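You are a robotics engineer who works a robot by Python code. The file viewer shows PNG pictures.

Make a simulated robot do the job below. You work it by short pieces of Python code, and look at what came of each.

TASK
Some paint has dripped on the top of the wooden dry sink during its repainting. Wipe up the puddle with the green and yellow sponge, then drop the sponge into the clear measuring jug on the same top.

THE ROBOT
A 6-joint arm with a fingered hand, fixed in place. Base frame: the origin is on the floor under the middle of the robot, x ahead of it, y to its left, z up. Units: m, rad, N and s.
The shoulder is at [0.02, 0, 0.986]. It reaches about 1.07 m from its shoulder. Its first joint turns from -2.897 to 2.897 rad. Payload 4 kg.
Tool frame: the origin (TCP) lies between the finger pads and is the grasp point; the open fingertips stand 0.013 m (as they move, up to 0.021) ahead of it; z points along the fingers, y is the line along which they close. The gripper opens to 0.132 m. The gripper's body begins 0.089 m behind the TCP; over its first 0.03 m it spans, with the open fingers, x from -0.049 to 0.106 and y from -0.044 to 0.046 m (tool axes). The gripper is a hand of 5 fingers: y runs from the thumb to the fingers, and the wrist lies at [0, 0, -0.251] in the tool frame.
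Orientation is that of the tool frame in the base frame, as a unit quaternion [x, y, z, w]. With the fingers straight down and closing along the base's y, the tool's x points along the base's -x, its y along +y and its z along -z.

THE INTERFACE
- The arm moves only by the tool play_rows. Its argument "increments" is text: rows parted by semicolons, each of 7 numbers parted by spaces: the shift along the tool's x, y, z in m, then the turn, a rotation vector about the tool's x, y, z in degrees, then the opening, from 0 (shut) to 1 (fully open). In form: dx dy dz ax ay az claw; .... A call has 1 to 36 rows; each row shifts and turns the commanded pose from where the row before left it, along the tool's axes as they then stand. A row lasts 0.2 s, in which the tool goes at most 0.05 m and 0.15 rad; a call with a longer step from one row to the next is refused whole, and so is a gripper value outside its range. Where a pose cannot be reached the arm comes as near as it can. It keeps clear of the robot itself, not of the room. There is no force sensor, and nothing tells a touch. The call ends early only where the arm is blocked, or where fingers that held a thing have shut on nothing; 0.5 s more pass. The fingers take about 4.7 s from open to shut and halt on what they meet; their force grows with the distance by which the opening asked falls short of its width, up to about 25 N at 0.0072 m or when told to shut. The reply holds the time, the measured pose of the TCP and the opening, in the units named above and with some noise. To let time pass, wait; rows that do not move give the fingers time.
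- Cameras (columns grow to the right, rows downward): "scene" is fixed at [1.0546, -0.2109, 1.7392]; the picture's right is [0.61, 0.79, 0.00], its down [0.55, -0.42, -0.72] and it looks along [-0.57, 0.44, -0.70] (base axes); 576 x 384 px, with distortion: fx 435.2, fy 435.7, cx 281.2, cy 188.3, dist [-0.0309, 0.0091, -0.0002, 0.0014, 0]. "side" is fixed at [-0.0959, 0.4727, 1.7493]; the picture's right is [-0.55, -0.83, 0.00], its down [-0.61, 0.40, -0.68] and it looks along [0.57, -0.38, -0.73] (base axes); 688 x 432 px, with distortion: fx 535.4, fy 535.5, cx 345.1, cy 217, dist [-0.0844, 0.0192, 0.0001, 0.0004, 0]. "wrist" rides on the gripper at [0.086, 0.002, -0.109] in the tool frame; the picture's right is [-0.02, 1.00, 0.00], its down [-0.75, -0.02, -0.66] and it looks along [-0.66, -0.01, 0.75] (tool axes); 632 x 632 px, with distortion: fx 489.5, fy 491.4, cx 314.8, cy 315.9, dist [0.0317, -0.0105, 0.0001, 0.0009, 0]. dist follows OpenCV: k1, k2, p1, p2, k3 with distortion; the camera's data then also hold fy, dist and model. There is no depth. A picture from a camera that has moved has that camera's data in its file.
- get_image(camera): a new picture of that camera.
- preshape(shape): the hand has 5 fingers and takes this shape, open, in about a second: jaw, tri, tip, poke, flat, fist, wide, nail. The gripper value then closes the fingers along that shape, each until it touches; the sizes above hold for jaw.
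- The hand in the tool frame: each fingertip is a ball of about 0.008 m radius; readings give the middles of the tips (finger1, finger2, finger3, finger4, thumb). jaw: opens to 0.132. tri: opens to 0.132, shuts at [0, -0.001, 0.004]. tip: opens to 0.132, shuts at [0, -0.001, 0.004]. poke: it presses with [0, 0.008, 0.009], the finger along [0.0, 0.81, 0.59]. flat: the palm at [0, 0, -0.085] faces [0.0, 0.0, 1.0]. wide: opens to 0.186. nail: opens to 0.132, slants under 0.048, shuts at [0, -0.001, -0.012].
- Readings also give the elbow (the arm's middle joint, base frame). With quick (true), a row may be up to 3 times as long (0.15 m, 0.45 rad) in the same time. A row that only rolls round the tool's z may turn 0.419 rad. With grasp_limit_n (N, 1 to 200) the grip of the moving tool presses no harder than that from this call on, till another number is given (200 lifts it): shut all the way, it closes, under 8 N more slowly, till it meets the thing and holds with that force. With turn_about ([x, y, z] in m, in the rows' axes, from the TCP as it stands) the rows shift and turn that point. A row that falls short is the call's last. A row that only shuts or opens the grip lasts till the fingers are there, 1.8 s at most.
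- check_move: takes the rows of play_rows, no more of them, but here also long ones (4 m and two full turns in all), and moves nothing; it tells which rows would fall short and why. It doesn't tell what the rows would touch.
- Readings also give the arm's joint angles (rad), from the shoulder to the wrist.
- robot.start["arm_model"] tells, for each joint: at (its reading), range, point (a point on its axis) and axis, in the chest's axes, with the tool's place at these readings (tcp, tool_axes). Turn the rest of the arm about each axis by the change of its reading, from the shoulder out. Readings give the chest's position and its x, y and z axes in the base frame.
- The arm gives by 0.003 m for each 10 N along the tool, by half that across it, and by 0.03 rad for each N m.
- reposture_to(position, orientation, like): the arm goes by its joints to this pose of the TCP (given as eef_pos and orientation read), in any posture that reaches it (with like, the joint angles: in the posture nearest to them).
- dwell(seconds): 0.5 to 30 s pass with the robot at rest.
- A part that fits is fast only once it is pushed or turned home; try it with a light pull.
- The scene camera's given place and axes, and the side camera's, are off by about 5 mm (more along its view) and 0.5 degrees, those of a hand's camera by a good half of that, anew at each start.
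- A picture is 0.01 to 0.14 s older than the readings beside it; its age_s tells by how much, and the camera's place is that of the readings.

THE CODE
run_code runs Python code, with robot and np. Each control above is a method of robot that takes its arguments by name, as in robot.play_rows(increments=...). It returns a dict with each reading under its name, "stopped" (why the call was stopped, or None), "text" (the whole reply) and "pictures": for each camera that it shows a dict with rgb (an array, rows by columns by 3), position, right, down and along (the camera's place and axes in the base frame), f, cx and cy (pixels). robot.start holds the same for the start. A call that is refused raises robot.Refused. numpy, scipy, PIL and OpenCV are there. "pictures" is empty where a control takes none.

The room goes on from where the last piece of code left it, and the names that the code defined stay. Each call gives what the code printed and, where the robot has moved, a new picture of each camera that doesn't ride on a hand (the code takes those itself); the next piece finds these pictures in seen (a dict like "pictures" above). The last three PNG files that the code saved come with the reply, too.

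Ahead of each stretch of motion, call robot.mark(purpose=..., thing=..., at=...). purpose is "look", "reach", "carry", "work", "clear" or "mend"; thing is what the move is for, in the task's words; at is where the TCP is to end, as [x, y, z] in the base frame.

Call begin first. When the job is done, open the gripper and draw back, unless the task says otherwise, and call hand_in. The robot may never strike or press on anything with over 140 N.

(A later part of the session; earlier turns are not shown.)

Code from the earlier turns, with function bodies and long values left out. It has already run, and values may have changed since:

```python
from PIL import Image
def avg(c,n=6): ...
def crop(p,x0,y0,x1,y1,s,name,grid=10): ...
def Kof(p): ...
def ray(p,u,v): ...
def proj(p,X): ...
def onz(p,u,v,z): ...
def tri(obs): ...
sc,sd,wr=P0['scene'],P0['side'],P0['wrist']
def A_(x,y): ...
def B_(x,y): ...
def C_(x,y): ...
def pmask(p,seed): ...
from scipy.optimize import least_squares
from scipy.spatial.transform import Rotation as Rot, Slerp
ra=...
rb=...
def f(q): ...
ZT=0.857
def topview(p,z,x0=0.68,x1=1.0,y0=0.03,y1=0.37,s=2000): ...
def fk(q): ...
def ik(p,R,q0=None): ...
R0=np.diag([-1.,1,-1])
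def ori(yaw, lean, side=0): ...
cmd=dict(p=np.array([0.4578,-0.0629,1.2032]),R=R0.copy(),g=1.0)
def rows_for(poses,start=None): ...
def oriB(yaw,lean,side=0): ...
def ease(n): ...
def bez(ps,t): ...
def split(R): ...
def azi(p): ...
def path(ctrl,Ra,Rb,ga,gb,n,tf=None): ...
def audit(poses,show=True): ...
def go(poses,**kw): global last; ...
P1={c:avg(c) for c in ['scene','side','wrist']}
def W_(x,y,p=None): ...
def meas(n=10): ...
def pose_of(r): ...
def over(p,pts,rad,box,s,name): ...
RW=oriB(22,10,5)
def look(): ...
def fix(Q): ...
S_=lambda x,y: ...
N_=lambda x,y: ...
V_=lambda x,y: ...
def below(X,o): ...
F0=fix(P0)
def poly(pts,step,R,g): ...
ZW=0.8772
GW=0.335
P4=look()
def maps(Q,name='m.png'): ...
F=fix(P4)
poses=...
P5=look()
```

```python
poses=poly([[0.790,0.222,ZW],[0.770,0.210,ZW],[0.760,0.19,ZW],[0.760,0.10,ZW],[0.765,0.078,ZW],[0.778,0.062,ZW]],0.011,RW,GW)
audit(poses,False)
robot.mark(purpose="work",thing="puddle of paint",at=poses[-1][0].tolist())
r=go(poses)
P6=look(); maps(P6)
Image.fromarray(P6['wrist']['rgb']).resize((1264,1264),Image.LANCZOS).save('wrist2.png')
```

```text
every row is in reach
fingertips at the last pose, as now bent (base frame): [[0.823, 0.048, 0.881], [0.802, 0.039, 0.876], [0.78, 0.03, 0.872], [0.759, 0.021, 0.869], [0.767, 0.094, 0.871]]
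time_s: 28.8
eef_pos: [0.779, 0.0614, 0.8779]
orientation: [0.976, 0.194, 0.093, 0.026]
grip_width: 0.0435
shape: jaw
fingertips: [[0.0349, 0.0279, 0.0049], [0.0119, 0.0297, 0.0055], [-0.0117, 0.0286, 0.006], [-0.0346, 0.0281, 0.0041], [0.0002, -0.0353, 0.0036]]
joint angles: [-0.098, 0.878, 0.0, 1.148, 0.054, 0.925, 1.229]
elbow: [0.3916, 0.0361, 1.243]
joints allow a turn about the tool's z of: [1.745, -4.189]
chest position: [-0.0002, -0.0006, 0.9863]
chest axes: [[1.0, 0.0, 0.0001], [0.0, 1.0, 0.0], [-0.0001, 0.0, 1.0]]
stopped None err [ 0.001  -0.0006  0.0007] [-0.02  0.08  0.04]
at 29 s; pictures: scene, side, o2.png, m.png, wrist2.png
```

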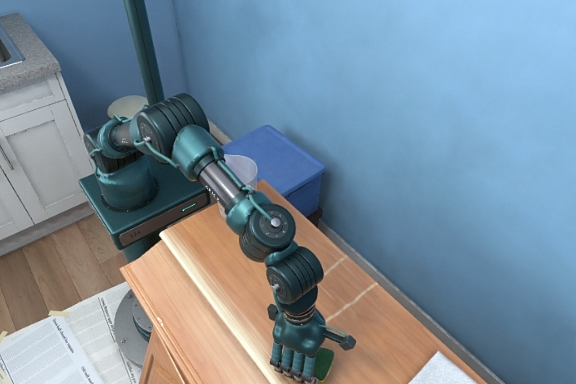

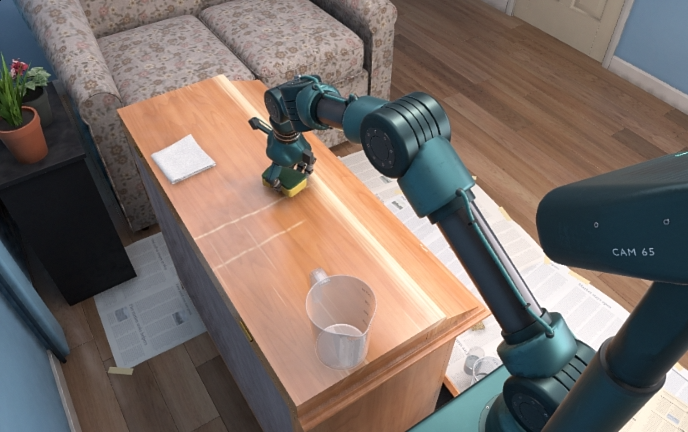

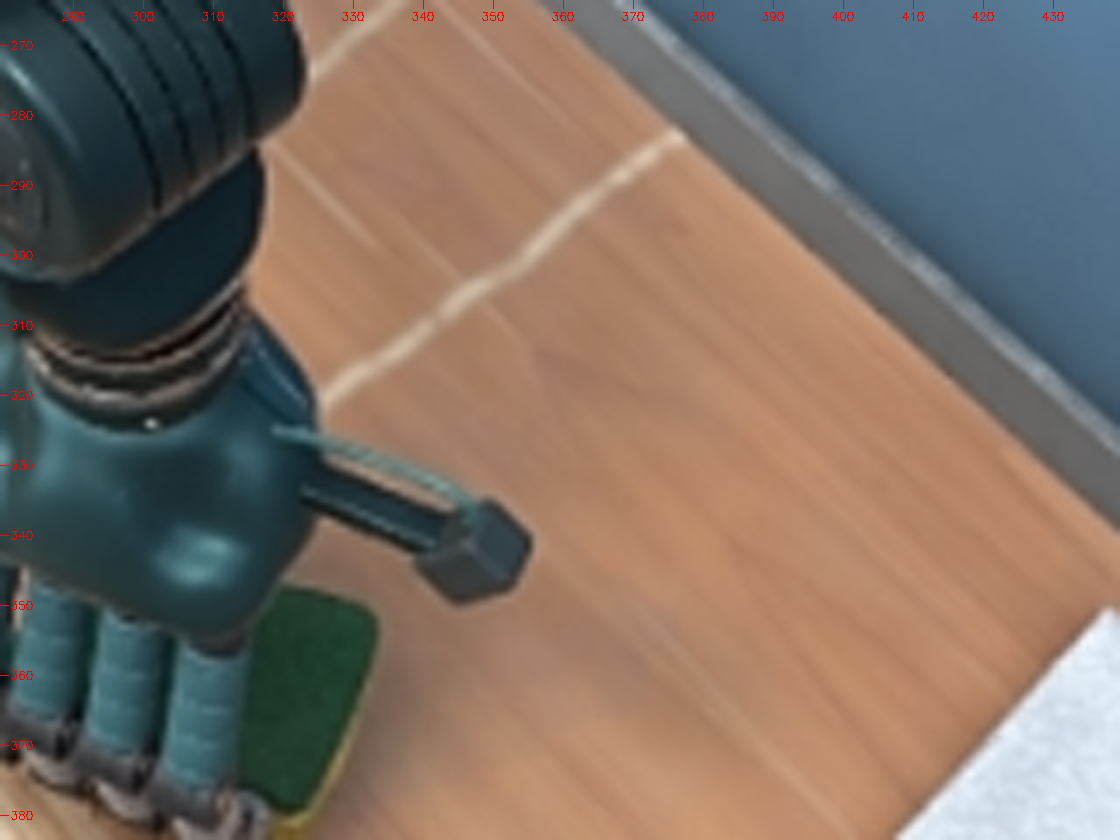

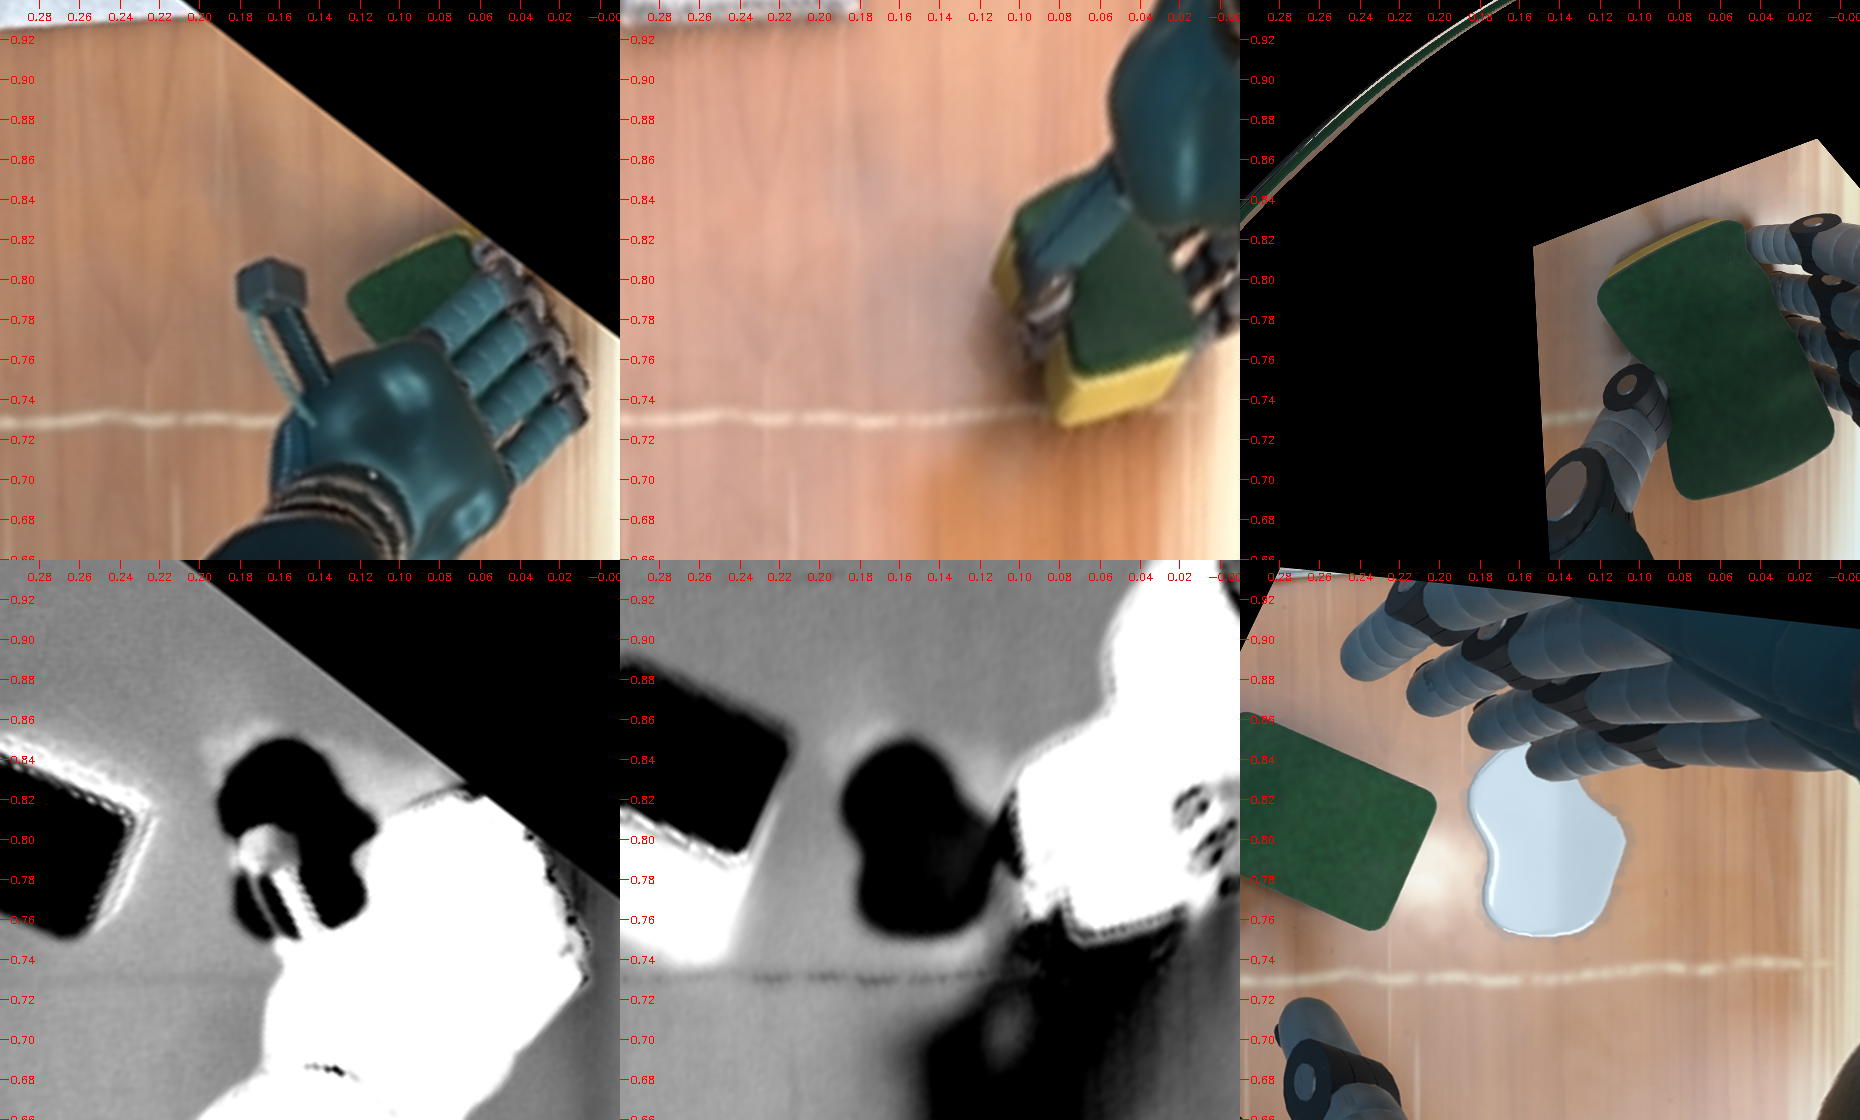

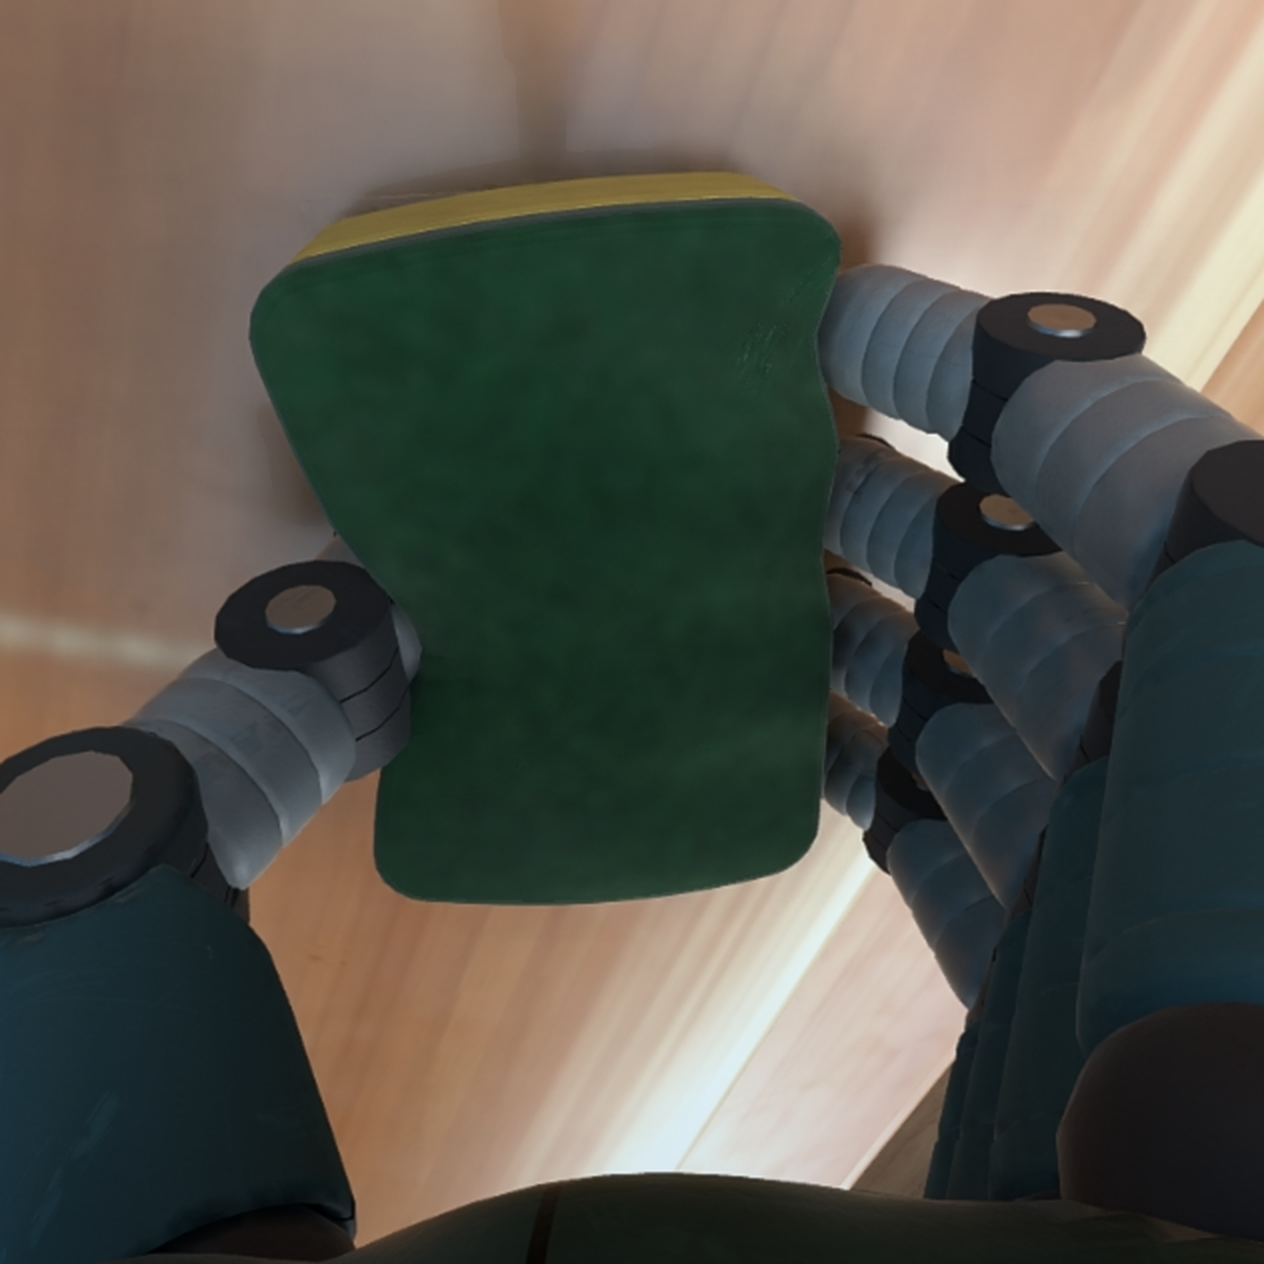

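```python
poses=poly([[0.795,0.056,ZW],[0.812,0.062,ZW],[0.822,0.080,ZW],[0.828,0.12,ZW],[0.828,0.19,ZW],[0.822,0.225,ZW]],0.011,RW,GW)
audit(poses,False)
robot.mark(purpose="work",thing="puddle of paint",at=poses[-1][0].tolist())
r=go(poses)
P7=look(); maps(P7)
```

```text
every row is in reach
fingertips at the last pose, as now bent (base frame): [[0.866, 0.212, 0.88], [0.846, 0.202, 0.876], [0.824, 0.193, 0.871], [0.803, 0.185, 0.868], [0.811, 0.257, 0.871]]
time_s: 33.5
eef_pos: [0.8221, 0.2251, 0.8778]
orientation: [0.976, 0.194, 0.094, 0.027]
grip_width: 0.0436
shape: jaw
fingertips: [[0.0342, 0.0287, 0.005], [0.0119, 0.0297, 0.0055], [-0.0117, 0.0286, 0.006], [-0.0351, 0.0286, 0.0053], [0.0002, -0.0353, 0.0036]]
joint angles: [-0.319, 1.148, 0.0, 0.565, 0.232, 1.239, 1.271]
elbow: [0.4287, 0.1372, 1.1333]
joints allow a turn about the tool's z of: [1.745, -4.189]
chest position: [-0.0001, -0.0006, 0.9863]
chest axes: [[1.0, 0.0, 0.0], [0.0, 1.0, 0.0], [0.0, 0.0, 1.0]]
stopped None err [0.0001 0.0001 0.0006] [-0.11 -0.05  0.04]
at 33 s; pictures: scene, side, o1.png, o2.png, m.png
```

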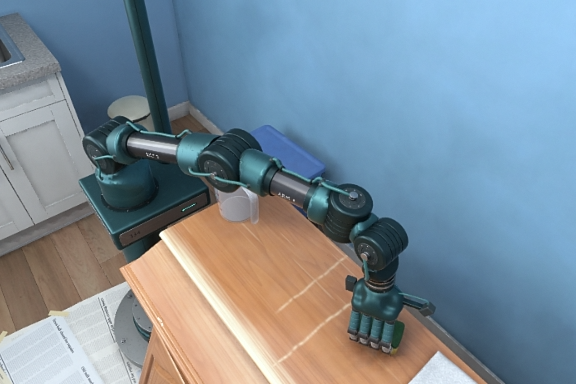

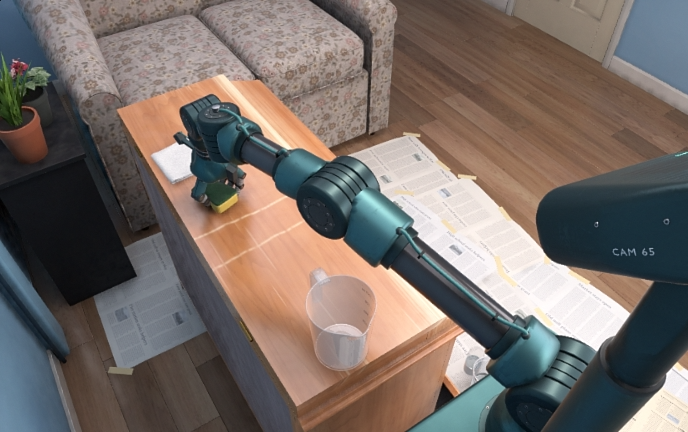

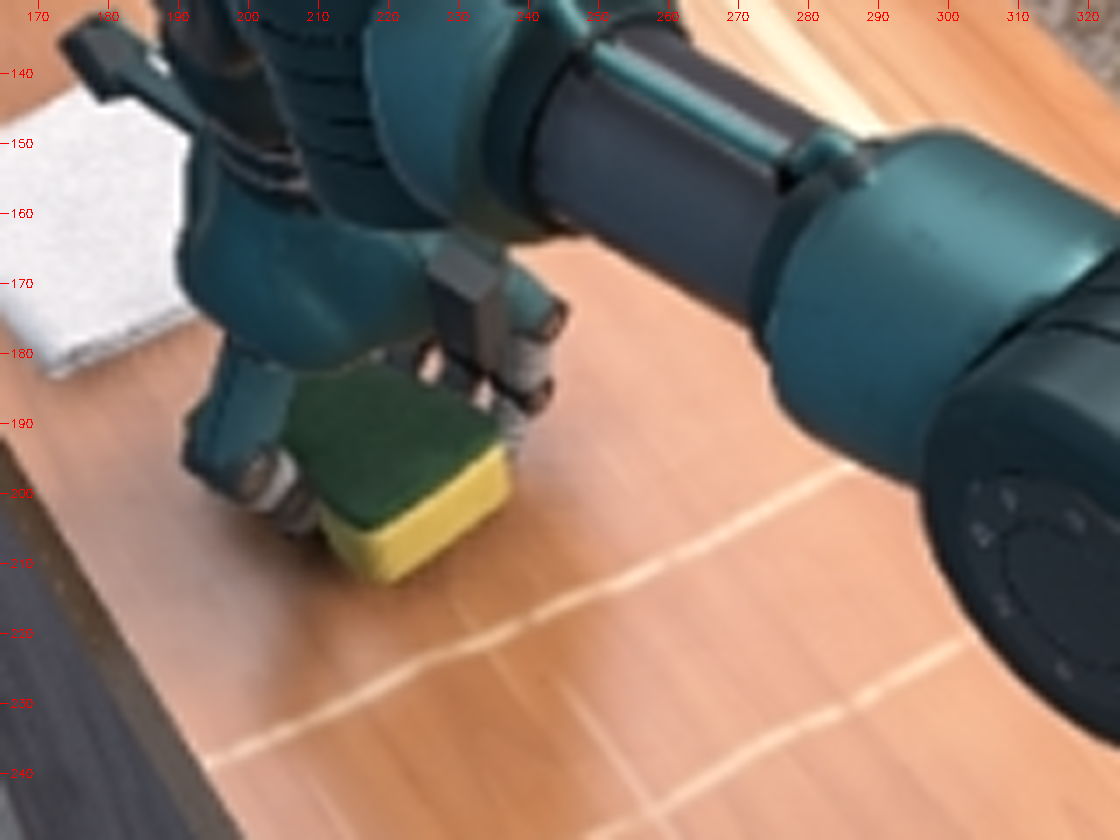

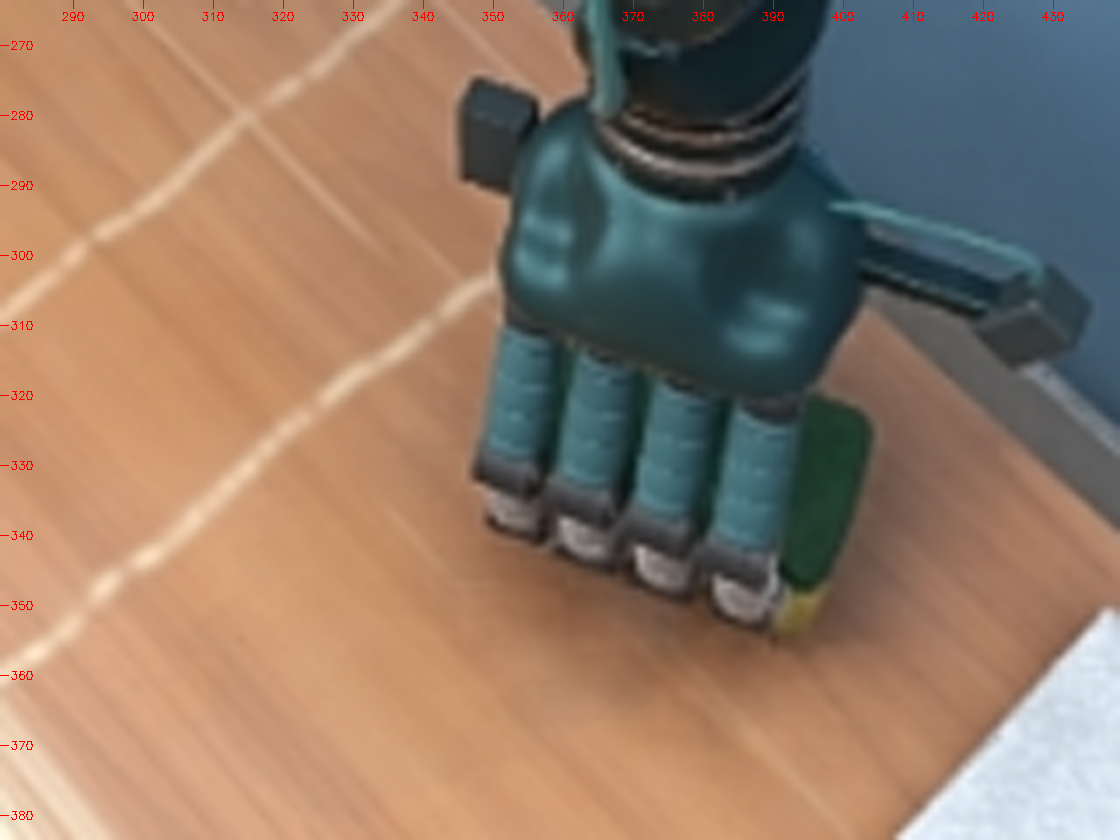

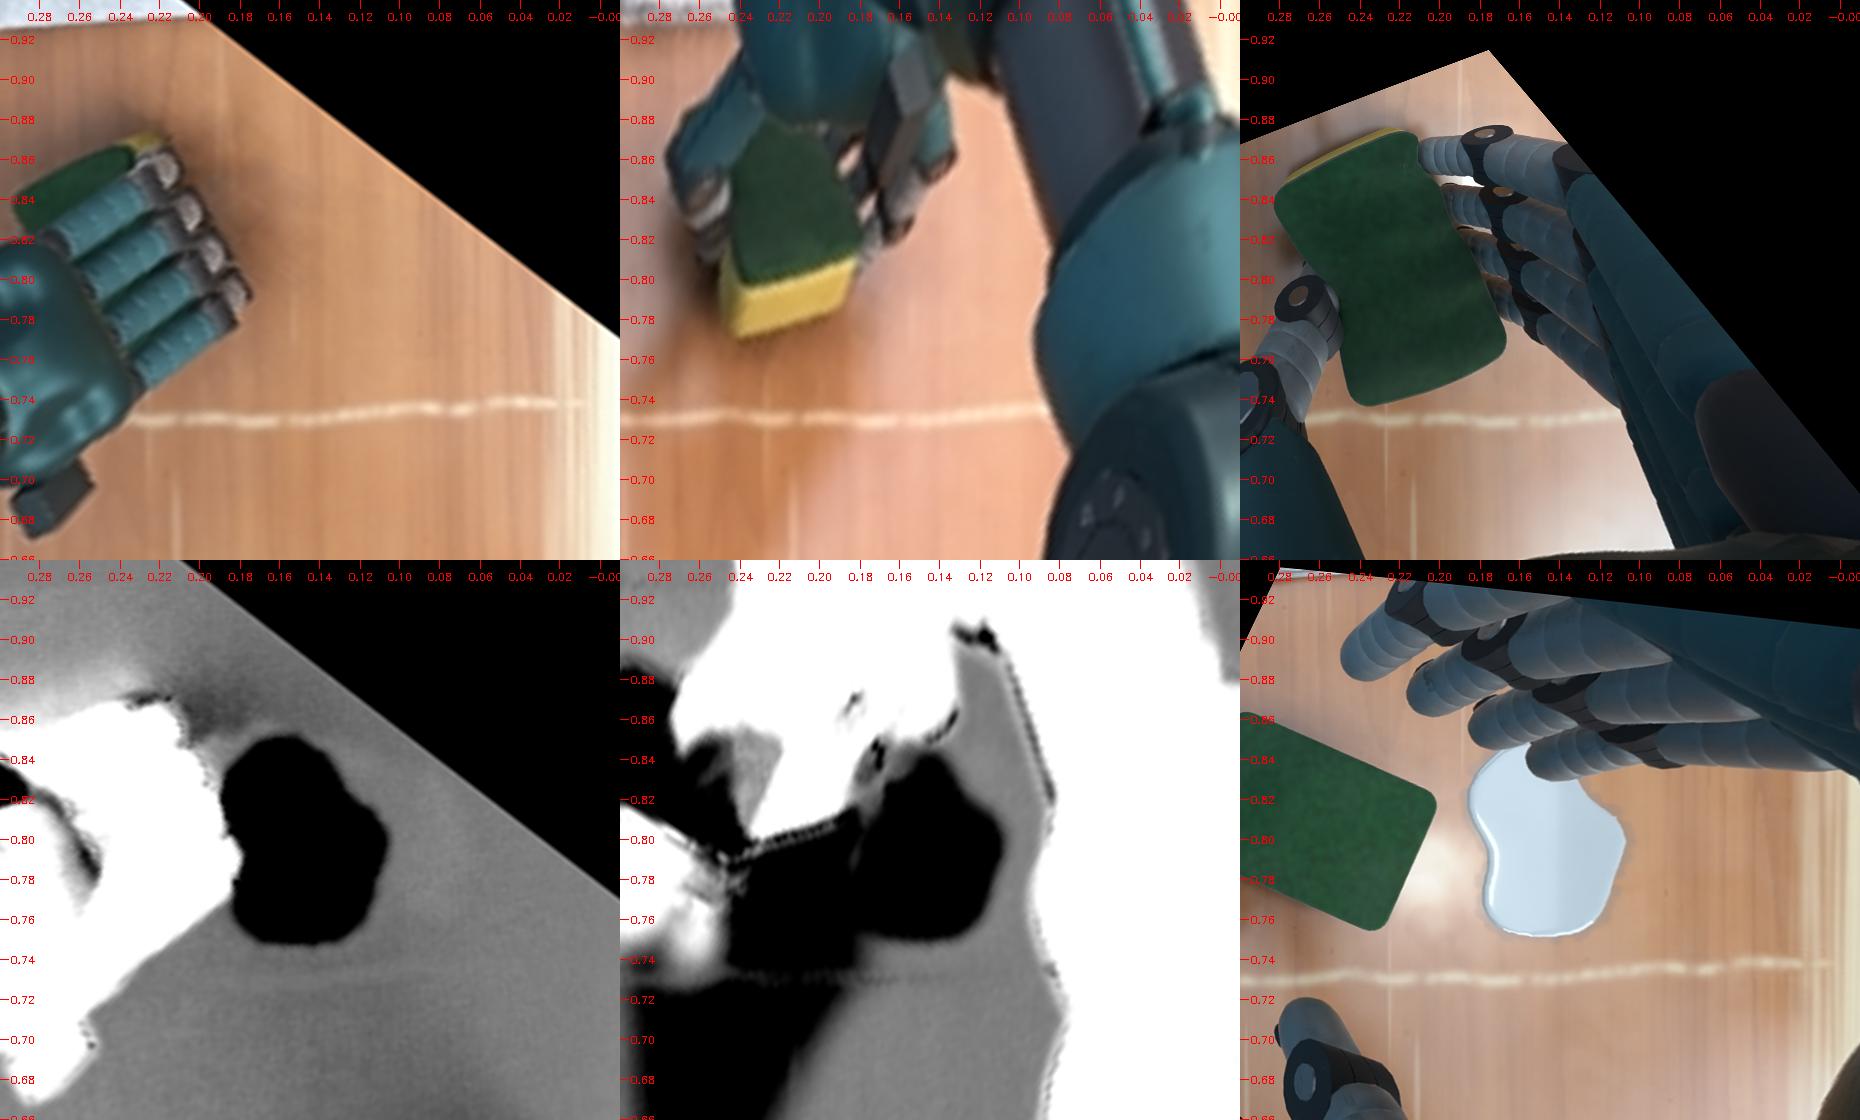

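```python
obs=[(F0['scene'],195+x/9-.5,140+y/9-.5) for x,y in ra]+[(F0['side'],290+x/8-.5,255+y/8-.5) for x,y in rb]
rr=least_squares(f,[0.33,0.2,1.0,0.06]); print('rim',rr.x)
JUG=np.array([0.3275,0.197,1.003]); az=azi(JUG); er=np.array([np.cos(az),np.sin(az),0])
RD=oriB(np.degrees(az),-50,0); PD=JUG+0.002*er+[0,0,0.050]
ctrl=[cmd['p'],cmd['p']+[-0.03,-0.005,0.13],[0.50,0.20,1.13],PD+[0,0,0.12],PD]
va,ya=split(cmd['R']); va=Rot.from_euler('z',-azi(cmd['p'])).apply(va); ya-=azi(cmd['p'])
vb,yb=split(RD); vb=Rot.from_euler('z',-az).apply(vb); yb-=az; dy=(yb-ya+np.pi)%(2*np.pi)-np.pi
ss=lambda t:(lambda u:u*u*(3-2*u))(np.clip(t,0,1))
poses=[]
for t in ease(26):
    p=bez(ctrl,t); u=ss((t-0.12)/0.83)
    v=np.array([va[0]*(1-ss((t-.03)/0.22)),va[1]*(1-u)+vb[1]*u,0]); v=Rot.from_euler('z',azi(p)).apply(v)
    poses.append((p,Rot.from_rotvec(v).as_matrix()@Rot.from_euler('z',azi(p)+ya+dy*u).as_matrix()@R0,GW))
audit(poses)
spc=np.array([RW.T@(Rot.from_euler('z',22,degrees=True).apply([a*.047+.002,b*.033,0])+[0,0,c]) for a in(-1,1) for b in(-1,1) for c in(-.023,.010)])
hand=np.array([[.106,0,-.089],[.106,0,-.12],[.043,.03,.013],[.051,0,-.085]])
for p,R,g in poses[-12:]:
    S=spc@R.T+p;H=hand@R.T+p
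    print(p.round(3),'sponge low %.3f r %.3f'%(S[:,2].min(),np.linalg.norm(S[4:,:2]-JUG[:2],axis=1).max()),'cam',H[0].round(3),'finger z %.3f'%H[2,2])
print('handle top',tri([(sc,195+530/9,140+490/9),(sd,290+200/8,255+125/8)]))
```

```text
rim [0.32739233 0.19610013 1.00149901 0.0593714 ]
[0.82  0.225 0.884] step 0.007 0.000 [-0.32  1.13  0.    0.59  0.22  1.23  1.28] 0.0
[0.814 0.224 0.899] step 0.015 0.001 [-0.32  1.09  0.    0.63  0.22  1.23  1.28] 0.0
[0.802 0.223 0.92 ] step 0.025 0.010 [-0.32  1.03  0.    0.72  0.18  1.21  1.31] 0.0
[0.785 0.221 0.941] step 0.027 0.017 [-0.31  0.95  0.    0.82  0.12  1.19  1.36] 0.0
[0.765 0.22  0.961] step 0.029 0.022 [-0.3   0.88  0.    0.9   0.06  1.18  1.41] 0.0
[0.742 0.218 0.981] step 0.030 0.029 [-0.3   0.82  0.    0.97  0.02  1.2   1.44] 0.0
[0.716 0.216 1.   ] step 0.032 0.037 [-0.3   0.76  0.    1.03 -0.    1.24  1.46] 0.0
[0.689 0.214 1.018] step 0.033 0.047 [-0.31  0.71  0.    1.07 -0.    1.29  1.47] 0.0
[0.66  0.213 1.035] step 0.034 0.057 [-0.32  0.67  0.    1.1  -0.    1.36  1.47] 0.0
[0.63  0.211 1.051] step 0.034 0.065 [-0.33  0.63  0.    1.13 -0.    1.44  1.48] 0.0
[0.6   0.209 1.065] step 0.034 0.071 [-0.35  0.6   0.    1.15 -0.    1.51  1.49] 0.0
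[0.57  0.207 1.078] step 0.033 0.075 [-0.36  0.57  0.    1.18 -0.    1.59  1.5 ] 0.0
[0.54  0.206 1.089] step 0.032 0.078 [-0.38  0.54  0.    1.21  0.    1.67  1.5 ] 0.0
[0.511 0.205 1.099] step 0.031 0.080 [-0.39  0.52  0.    1.24 -0.    1.74  1.51] 0.0
[0.483 0.203 1.107] step 0.029 0.080 [-0.41  0.5   0.    1.27 -0.    1.81  1.52] 0.0
[0.456 0.202 1.113] step 0.027 0.078 [-0.43  0.48  0.    1.31 -0.    1.87  1.53] 0.0
[0.432 0.201 1.117] step 0.025 0.075 [-0.45  0.47  0.    1.35 -0.    1.91  1.54] 0.0
[0.409 0.2   1.118] step 0.023 0.070 [-0.48  0.46  0.    1.39 -0.    1.95  1.55] 0.0
[0.389 0.2   1.117] step 0.020 0.064 [-0.5   0.45  0.    1.44 -0.    1.97  1.55] 0.0
[0.371 0.199 1.114] step 0.018 0.056 [-0.52  0.44  0.    1.49 -0.    1.99  1.56] 0.0
[0.356 0.199 1.107] step 0.016 0.046 [-0.53  0.44  0.    1.53 -0.    1.99  1.56] 0.0
[0.345 0.198 1.098] step 0.015 0.035 [-0.55  0.44  0.    1.58 -0.    1.98  1.57] 0.0
[0.336 0.198 1.086] step 0.015 0.022 [-0.56  0.44  0.    1.62 -0.    1.95  1.57] 0.0
[0.331 0.198 1.071] step 0.016 0.009 [-0.57  0.45  0.    1.65 -0.    1.91  1.57] 0.0
[0.329 0.198 1.059] step 0.012 0.002 [-0.57  0.45  0.    1.68 -0.    1.88  1.57] 0.0
[0.329 0.198 1.053] step 0.006 0.000 [-0.57  0.46  0.    1.69 -0.    1.87  1.57] 0.0
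every row is in reach
fingertips at the last pose, as now bent (base frame): [[0.362, 0.183, 1.023], [0.349, 0.174, 1.04], [0.336, 0.166, 1.058], [0.324, 0.158, 1.077], [0.31, 0.225, 1.051]]
[0.483 0.203 1.107] sponge low 1.057 r 0.210 cam [0.603 0.262 1.143] finger z 1.076
[0.456 0.202 1.113] sponge low 1.061 r 0.182 cam [0.578 0.263 1.138] finger z 1.080
[0.432 0.201 1.117] sponge low 1.064 r 0.155 cam [0.554 0.265 1.132] finger z 1.081
[0.409 0.2   1.118] sponge low 1.064 r 0.131 cam [0.531 0.266 1.124] finger z 1.081
[0.389 0.2   1.117] sponge low 1.062 r 0.110 cam [0.51  0.267 1.114] finger z 1.079
[0.371 0.199 1.114] sponge low 1.058 r 0.091 cam [0.491 0.268 1.103] finger z 1.074
[0.356 0.199 1.107] sponge low 1.052 r 0.075 cam [0.474 0.269 1.091] finger z 1.067
[0.345 0.198 1.098] sponge low 1.043 r 0.063 cam [0.461 0.27  1.078] finger z 1.057
[0.336 0.198 1.086] sponge low 1.031 r 0.054 cam [0.452 0.271 1.063] finger z 1.045
[0.331 0.198 1.071] sponge low 1.016 r 0.050 cam [0.446 0.271 1.047] finger z 1.030
[0.329 0.198 1.059] sponge low 1.004 r 0.049 cam [0.444 0.272 1.035] finger z 1.018
[0.329 0.198 1.053] sponge low 0.998 r 0.049 cam [0.444 0.272 1.029] finger z 1.012
handle top (array([0.4183415 , 0.19563283, 0.98980571]), [0.001, 0.001])
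at 33 s; pictures: scene, side
```

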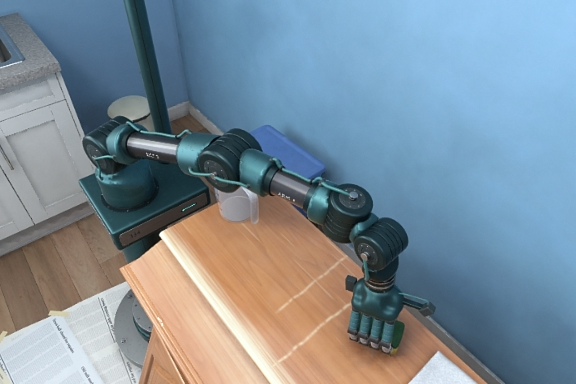

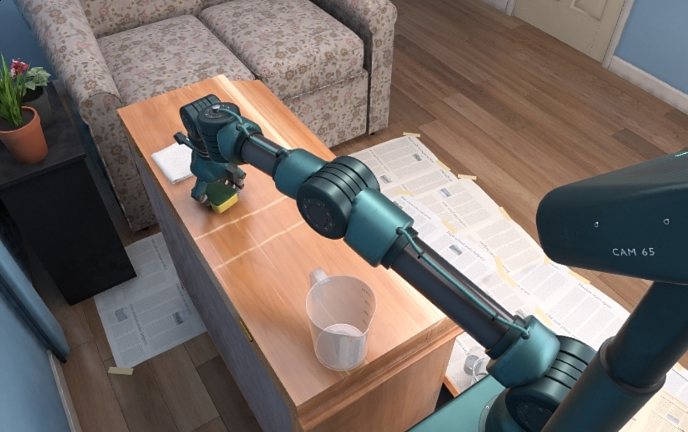

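```python
JUG=np.array([0.3275,0.1967,1.002])
RD=oriB(np.degrees(az),-48,0); PD=JUG+0.002*er+[0,0,0.049]
ctrl=[cmd['p'],cmd['p']+[-0.03,-0.005,0.13],[0.50,0.20,1.12],PD+[0,0,0.11],PD]
vb,yb=split(RD); vb=Rot.from_euler('z',-az).apply(vb); yb-=az; dy=(yb-ya+np.pi)%(2*np.pi)-np.pi
poses=[]
for t in ease(26):
    p=bez(ctrl,t); u=ss((t-0.14)/0.85)
    v=np.array([va[0]*(1-ss((t-.03)/0.22)),va[1]*(1-u)+vb[1]*u,0]); v=Rot.from_euler('z',azi(p)).apply(v)
    poses.append((p,Rot.from_rotvec(v).as_matrix()@Rot.from_euler('z',azi(p)+ya+dy*u).as_matrix()@R0,GW))
tx=robot.check_move(increments=rows_for(poses))['text']; print(tx)
if tx.startswith('every row'):
    robot.mark(purpose="carry",thing="green and yellow sponge",at=PD.tolist())
    r=go(poses)
    P8={c:avg(c) for c in ['scene','side','wrist']}
    maps(P8)
    crop(P8['scene'],180,100,330,240,6,'o1.png');crop(P8['side'],250,200,418,368,5,'o2.png')
    Image.fromarray(np.hstack([np.array(Image.open(n)) for n in('o1.png','o2.png')])).save('j.png')
    maps(P8,'m2.png')
    Image.fromarray(P8['wrist']['rgb']).save('wrist.png')
```

```text
every row is in reach
fingertips at the last pose, as now bent (base frame): [[0.363, 0.183, 1.021], [0.349, 0.174, 1.038], [0.336, 0.166, 1.056], [0.323, 0.158, 1.073], [0.31, 0.225, 1.049]]
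time_s: 39.0
eef_pos: [0.3313, 0.197, 1.0505]
orientation: [0.877, 0.255, -0.391, 0.115]
grip_width: 0.0436
shape: jaw
fingertips: [[0.0342, 0.0287, 0.005], [0.0119, 0.0297, 0.0055], [-0.0117, 0.0286, 0.006], [-0.0351, 0.0286, 0.0053], [0.0002, -0.0353, 0.0036]]
joint angles: [-0.565, 0.447, 0.0, 1.696, -0.01, 1.838, 1.581]
elbow: [0.2161, 0.1258, 1.3763]
joints allow a turn about the tool's z of: [1.396, -4.538]
chest position: [-0.0001, -0.0006, 0.9863]
chest axes: [[1.0, 0.0, 0.0], [0.0, 1.0, 0.0], [0.0, 0.0, 1.0]]
stopped None err [ 0.0021 -0.0008 -0.0005] [-0.16  0.01 -0.12]
at 39 s; pictures: scene, side, j.png, m2.png, wrist.png
```

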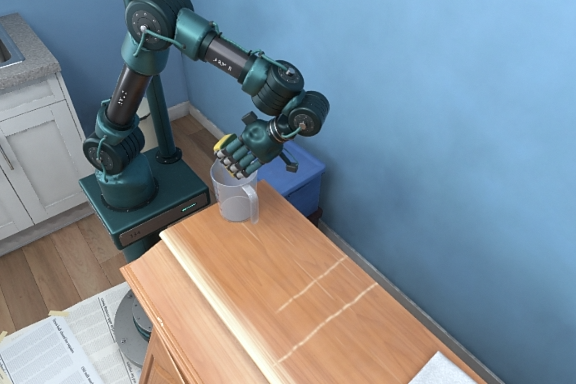

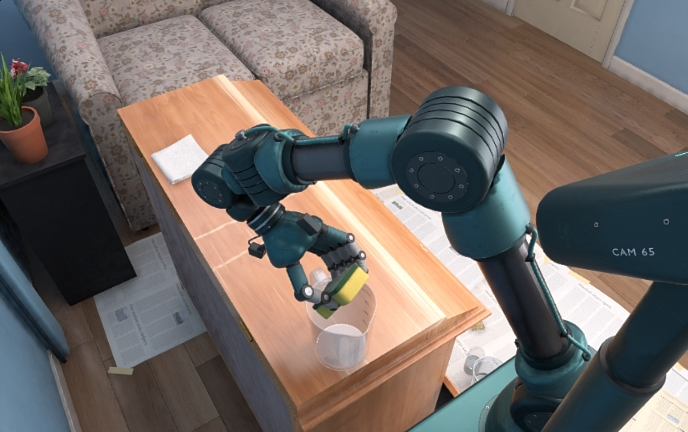

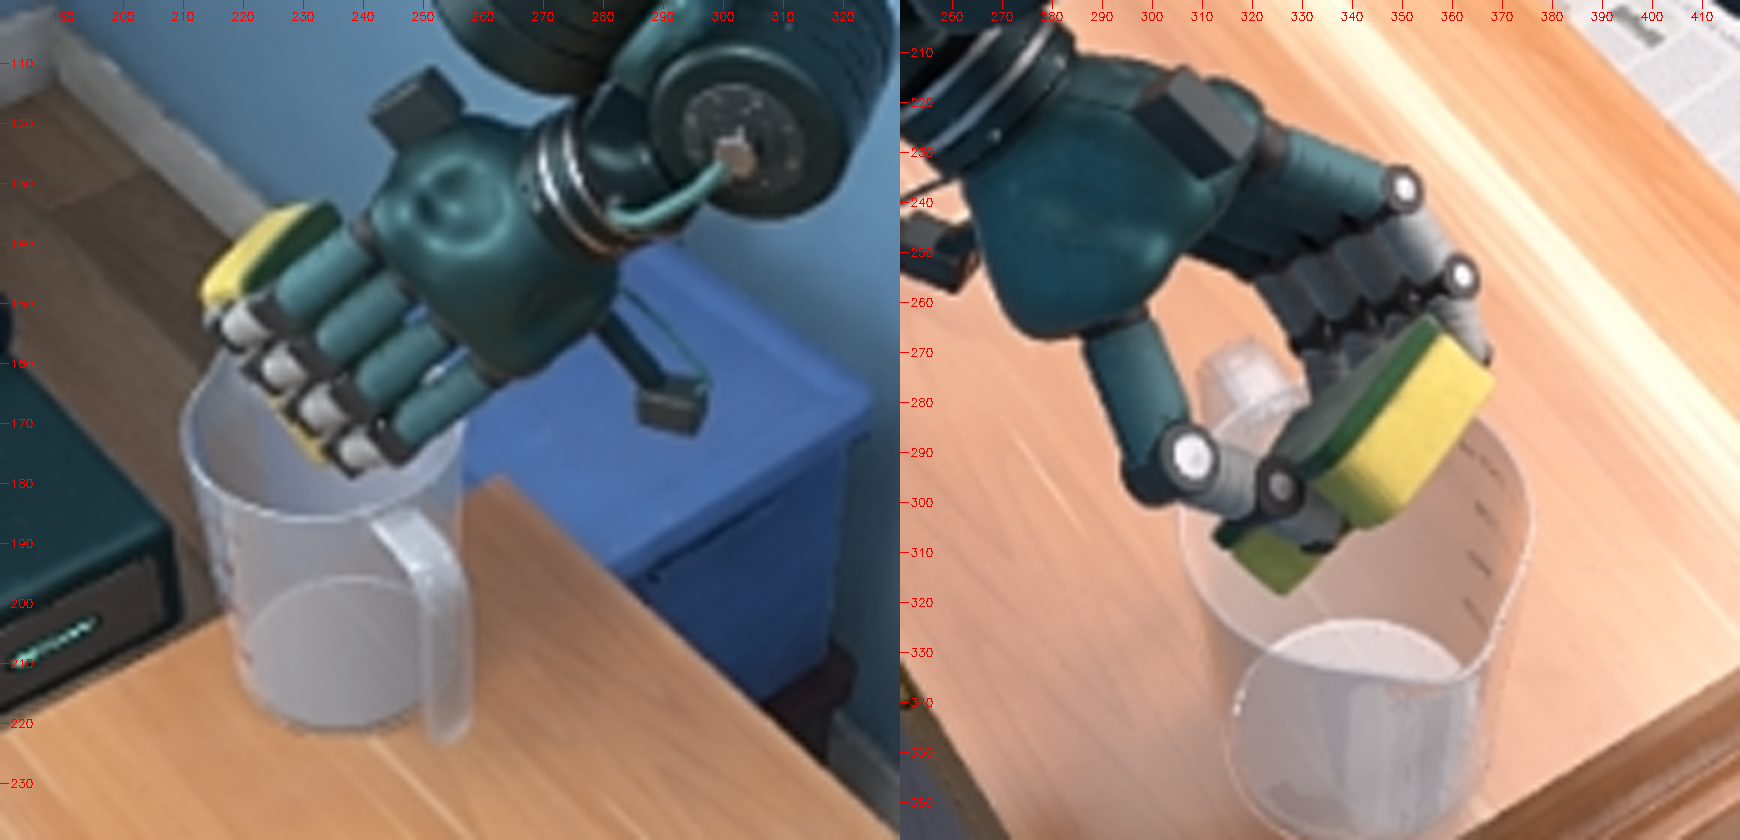

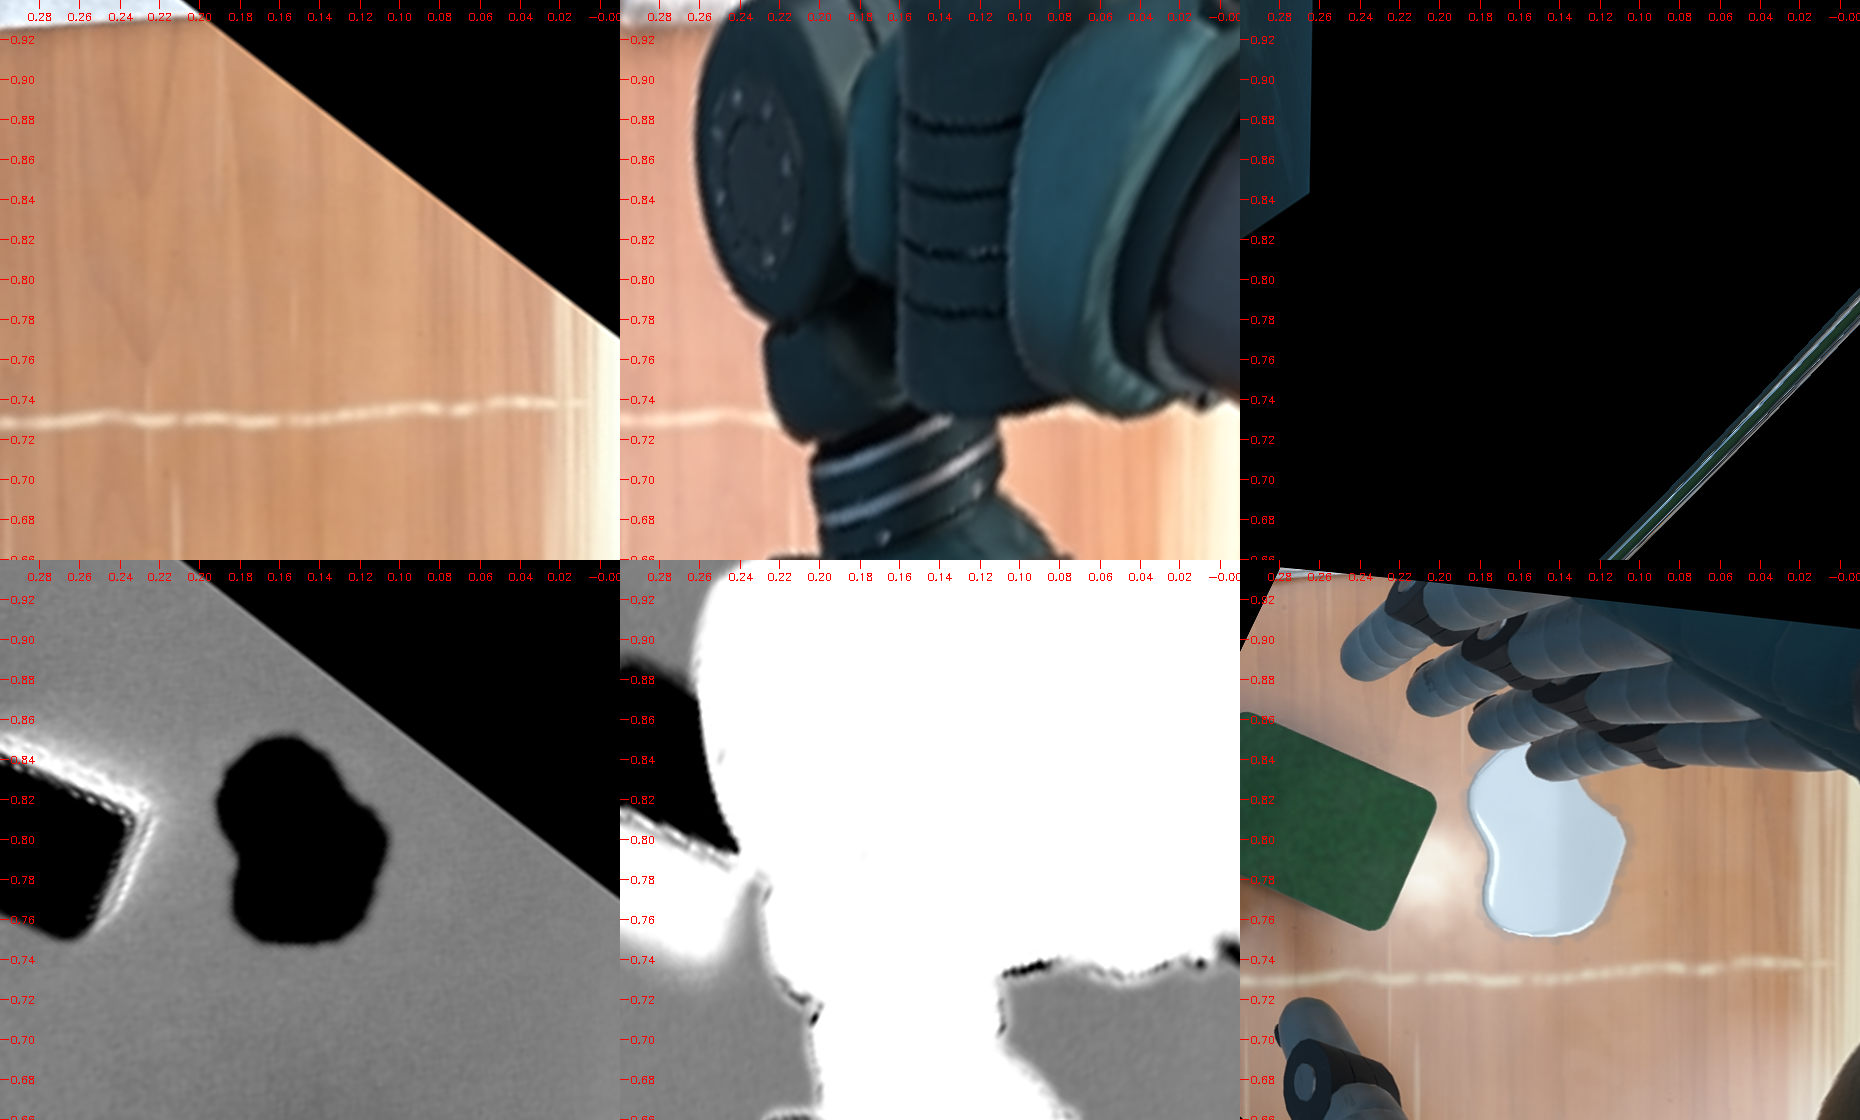

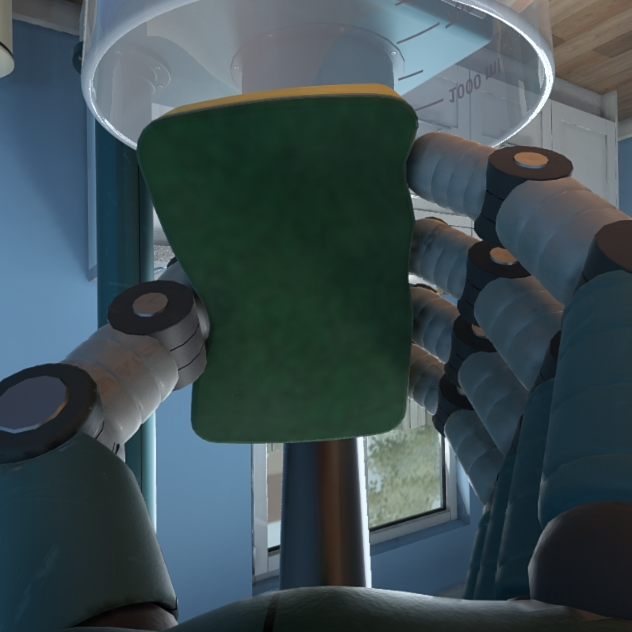

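```python
F=fix(P8)
rimw=[(83,85),(92,108),(115,133),(552,65),(545,95),(525,122),(510,134),(110,40),(160,14),(530,28),(480,2)]
obs=[(F['wrist'],u,v) for u,v in rimw]
th=np.linspace(0,2*np.pi,1500)
def g(q):
    uv=proj(F['wrist'],np.c_[q[0]+.0594*np.cos(th),q[1]+.0594*np.sin(th),np.full(len(th),q[2])])
    return [np.linalg.norm(uv-p,axis=1).min() for p in rimw]
rr=least_squares(g,JUG,diff_step=1e-3); print('rim by wrist',rr.x.round(4),np.round(rr.fun,1))
for n,o in [('low thumb',[(F['side'],312.8,307.5),(F['wrist'],143,130)]),('high fing',[(F['side'],355.5,263.5),(F['wrist'],400,428),(F['scene'],220.5,147)]),('high thumb',[(F['side'],330,296),(F['wrist'],197,436),(F['scene'],235,133.5)])]:
    X,e=tri(o); print(n,X.round(4),e,'r',np.linalg.norm(X[:2]-JUG[:2]).round(4),np.linalg.norm(X[:2]-rr.x[:2]).round(4))
```

```text
rim by wrist [0.3295 0.1968 1.0032] [4.1 1.  0.3 1.7 1.7 1.  0.6 0.3 5.1 3.1 0.3]
low thumb [0.3374 0.2466 1.017 ] [0.0002, 0.0002] r 0.0509 0.0505
high fing [0.3278 0.1679 1.0909] [0.003, 0.0021, 0.0025] r 0.0288 0.0289
high thumb [0.3012 0.228  1.0881] [0.0079, 0.0057, 0.0044] r 0.0409 0.0421
at 39 s; pictures: none, as the robot has not moved
```

```python
PD2=PD+np.array([0.0005,-0.005,-0.002])
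robot.mark(purpose="clear",thing="green and yellow sponge",at=PD2.tolist())
r=go([((PD+PD2)/2,RD,GW),(PD2,RD,0.37),(PD2,RD,0.66)])
P9={c:avg(c) for c in ['scene','side','wrist']}
crop(P9['scene'],180,100,330,240,6,'o1.png');crop(P9['side'],250,220,418,388,5,'o2.png')
Image.fromarray(P9['wrist']['rgb']).save('wrist.png')
```

```text
time_s: 40.7
eef_pos: [0.3305, 0.1935, 1.0495]
orientation: [0.877, 0.255, -0.391, 0.115]
grip_width: 0.083
shape: jaw
fingertips: [[0.0349, 0.0523, 0.0054], [0.0122, 0.0507, 0.0052], [-0.0122, 0.0524, 0.0045], [-0.034, 0.0523, 0.005], [-0.0001, -0.0532, 0.0028]]
joint angles: [-0.55, 0.443, 0.0, 1.707, -0.054, 1.829, 1.613]
elbow: [0.2184, 0.1213, 1.3783]
joints allow a turn about the tool's z of: [1.396, -4.538]
chest position: [-0.0001, -0.0006, 0.9863]
chest axes: [[1.0, 0.0, 0.0], [0.0, 1.0, 0.0], [0.0, 0.0, 1.0]]
stopped None err [0.0008 0.0007 0.0005] [-0.16  0.01 -0.16]
at 41 s; pictures: scene, side, o1.png, o2.png, wrist.png
```

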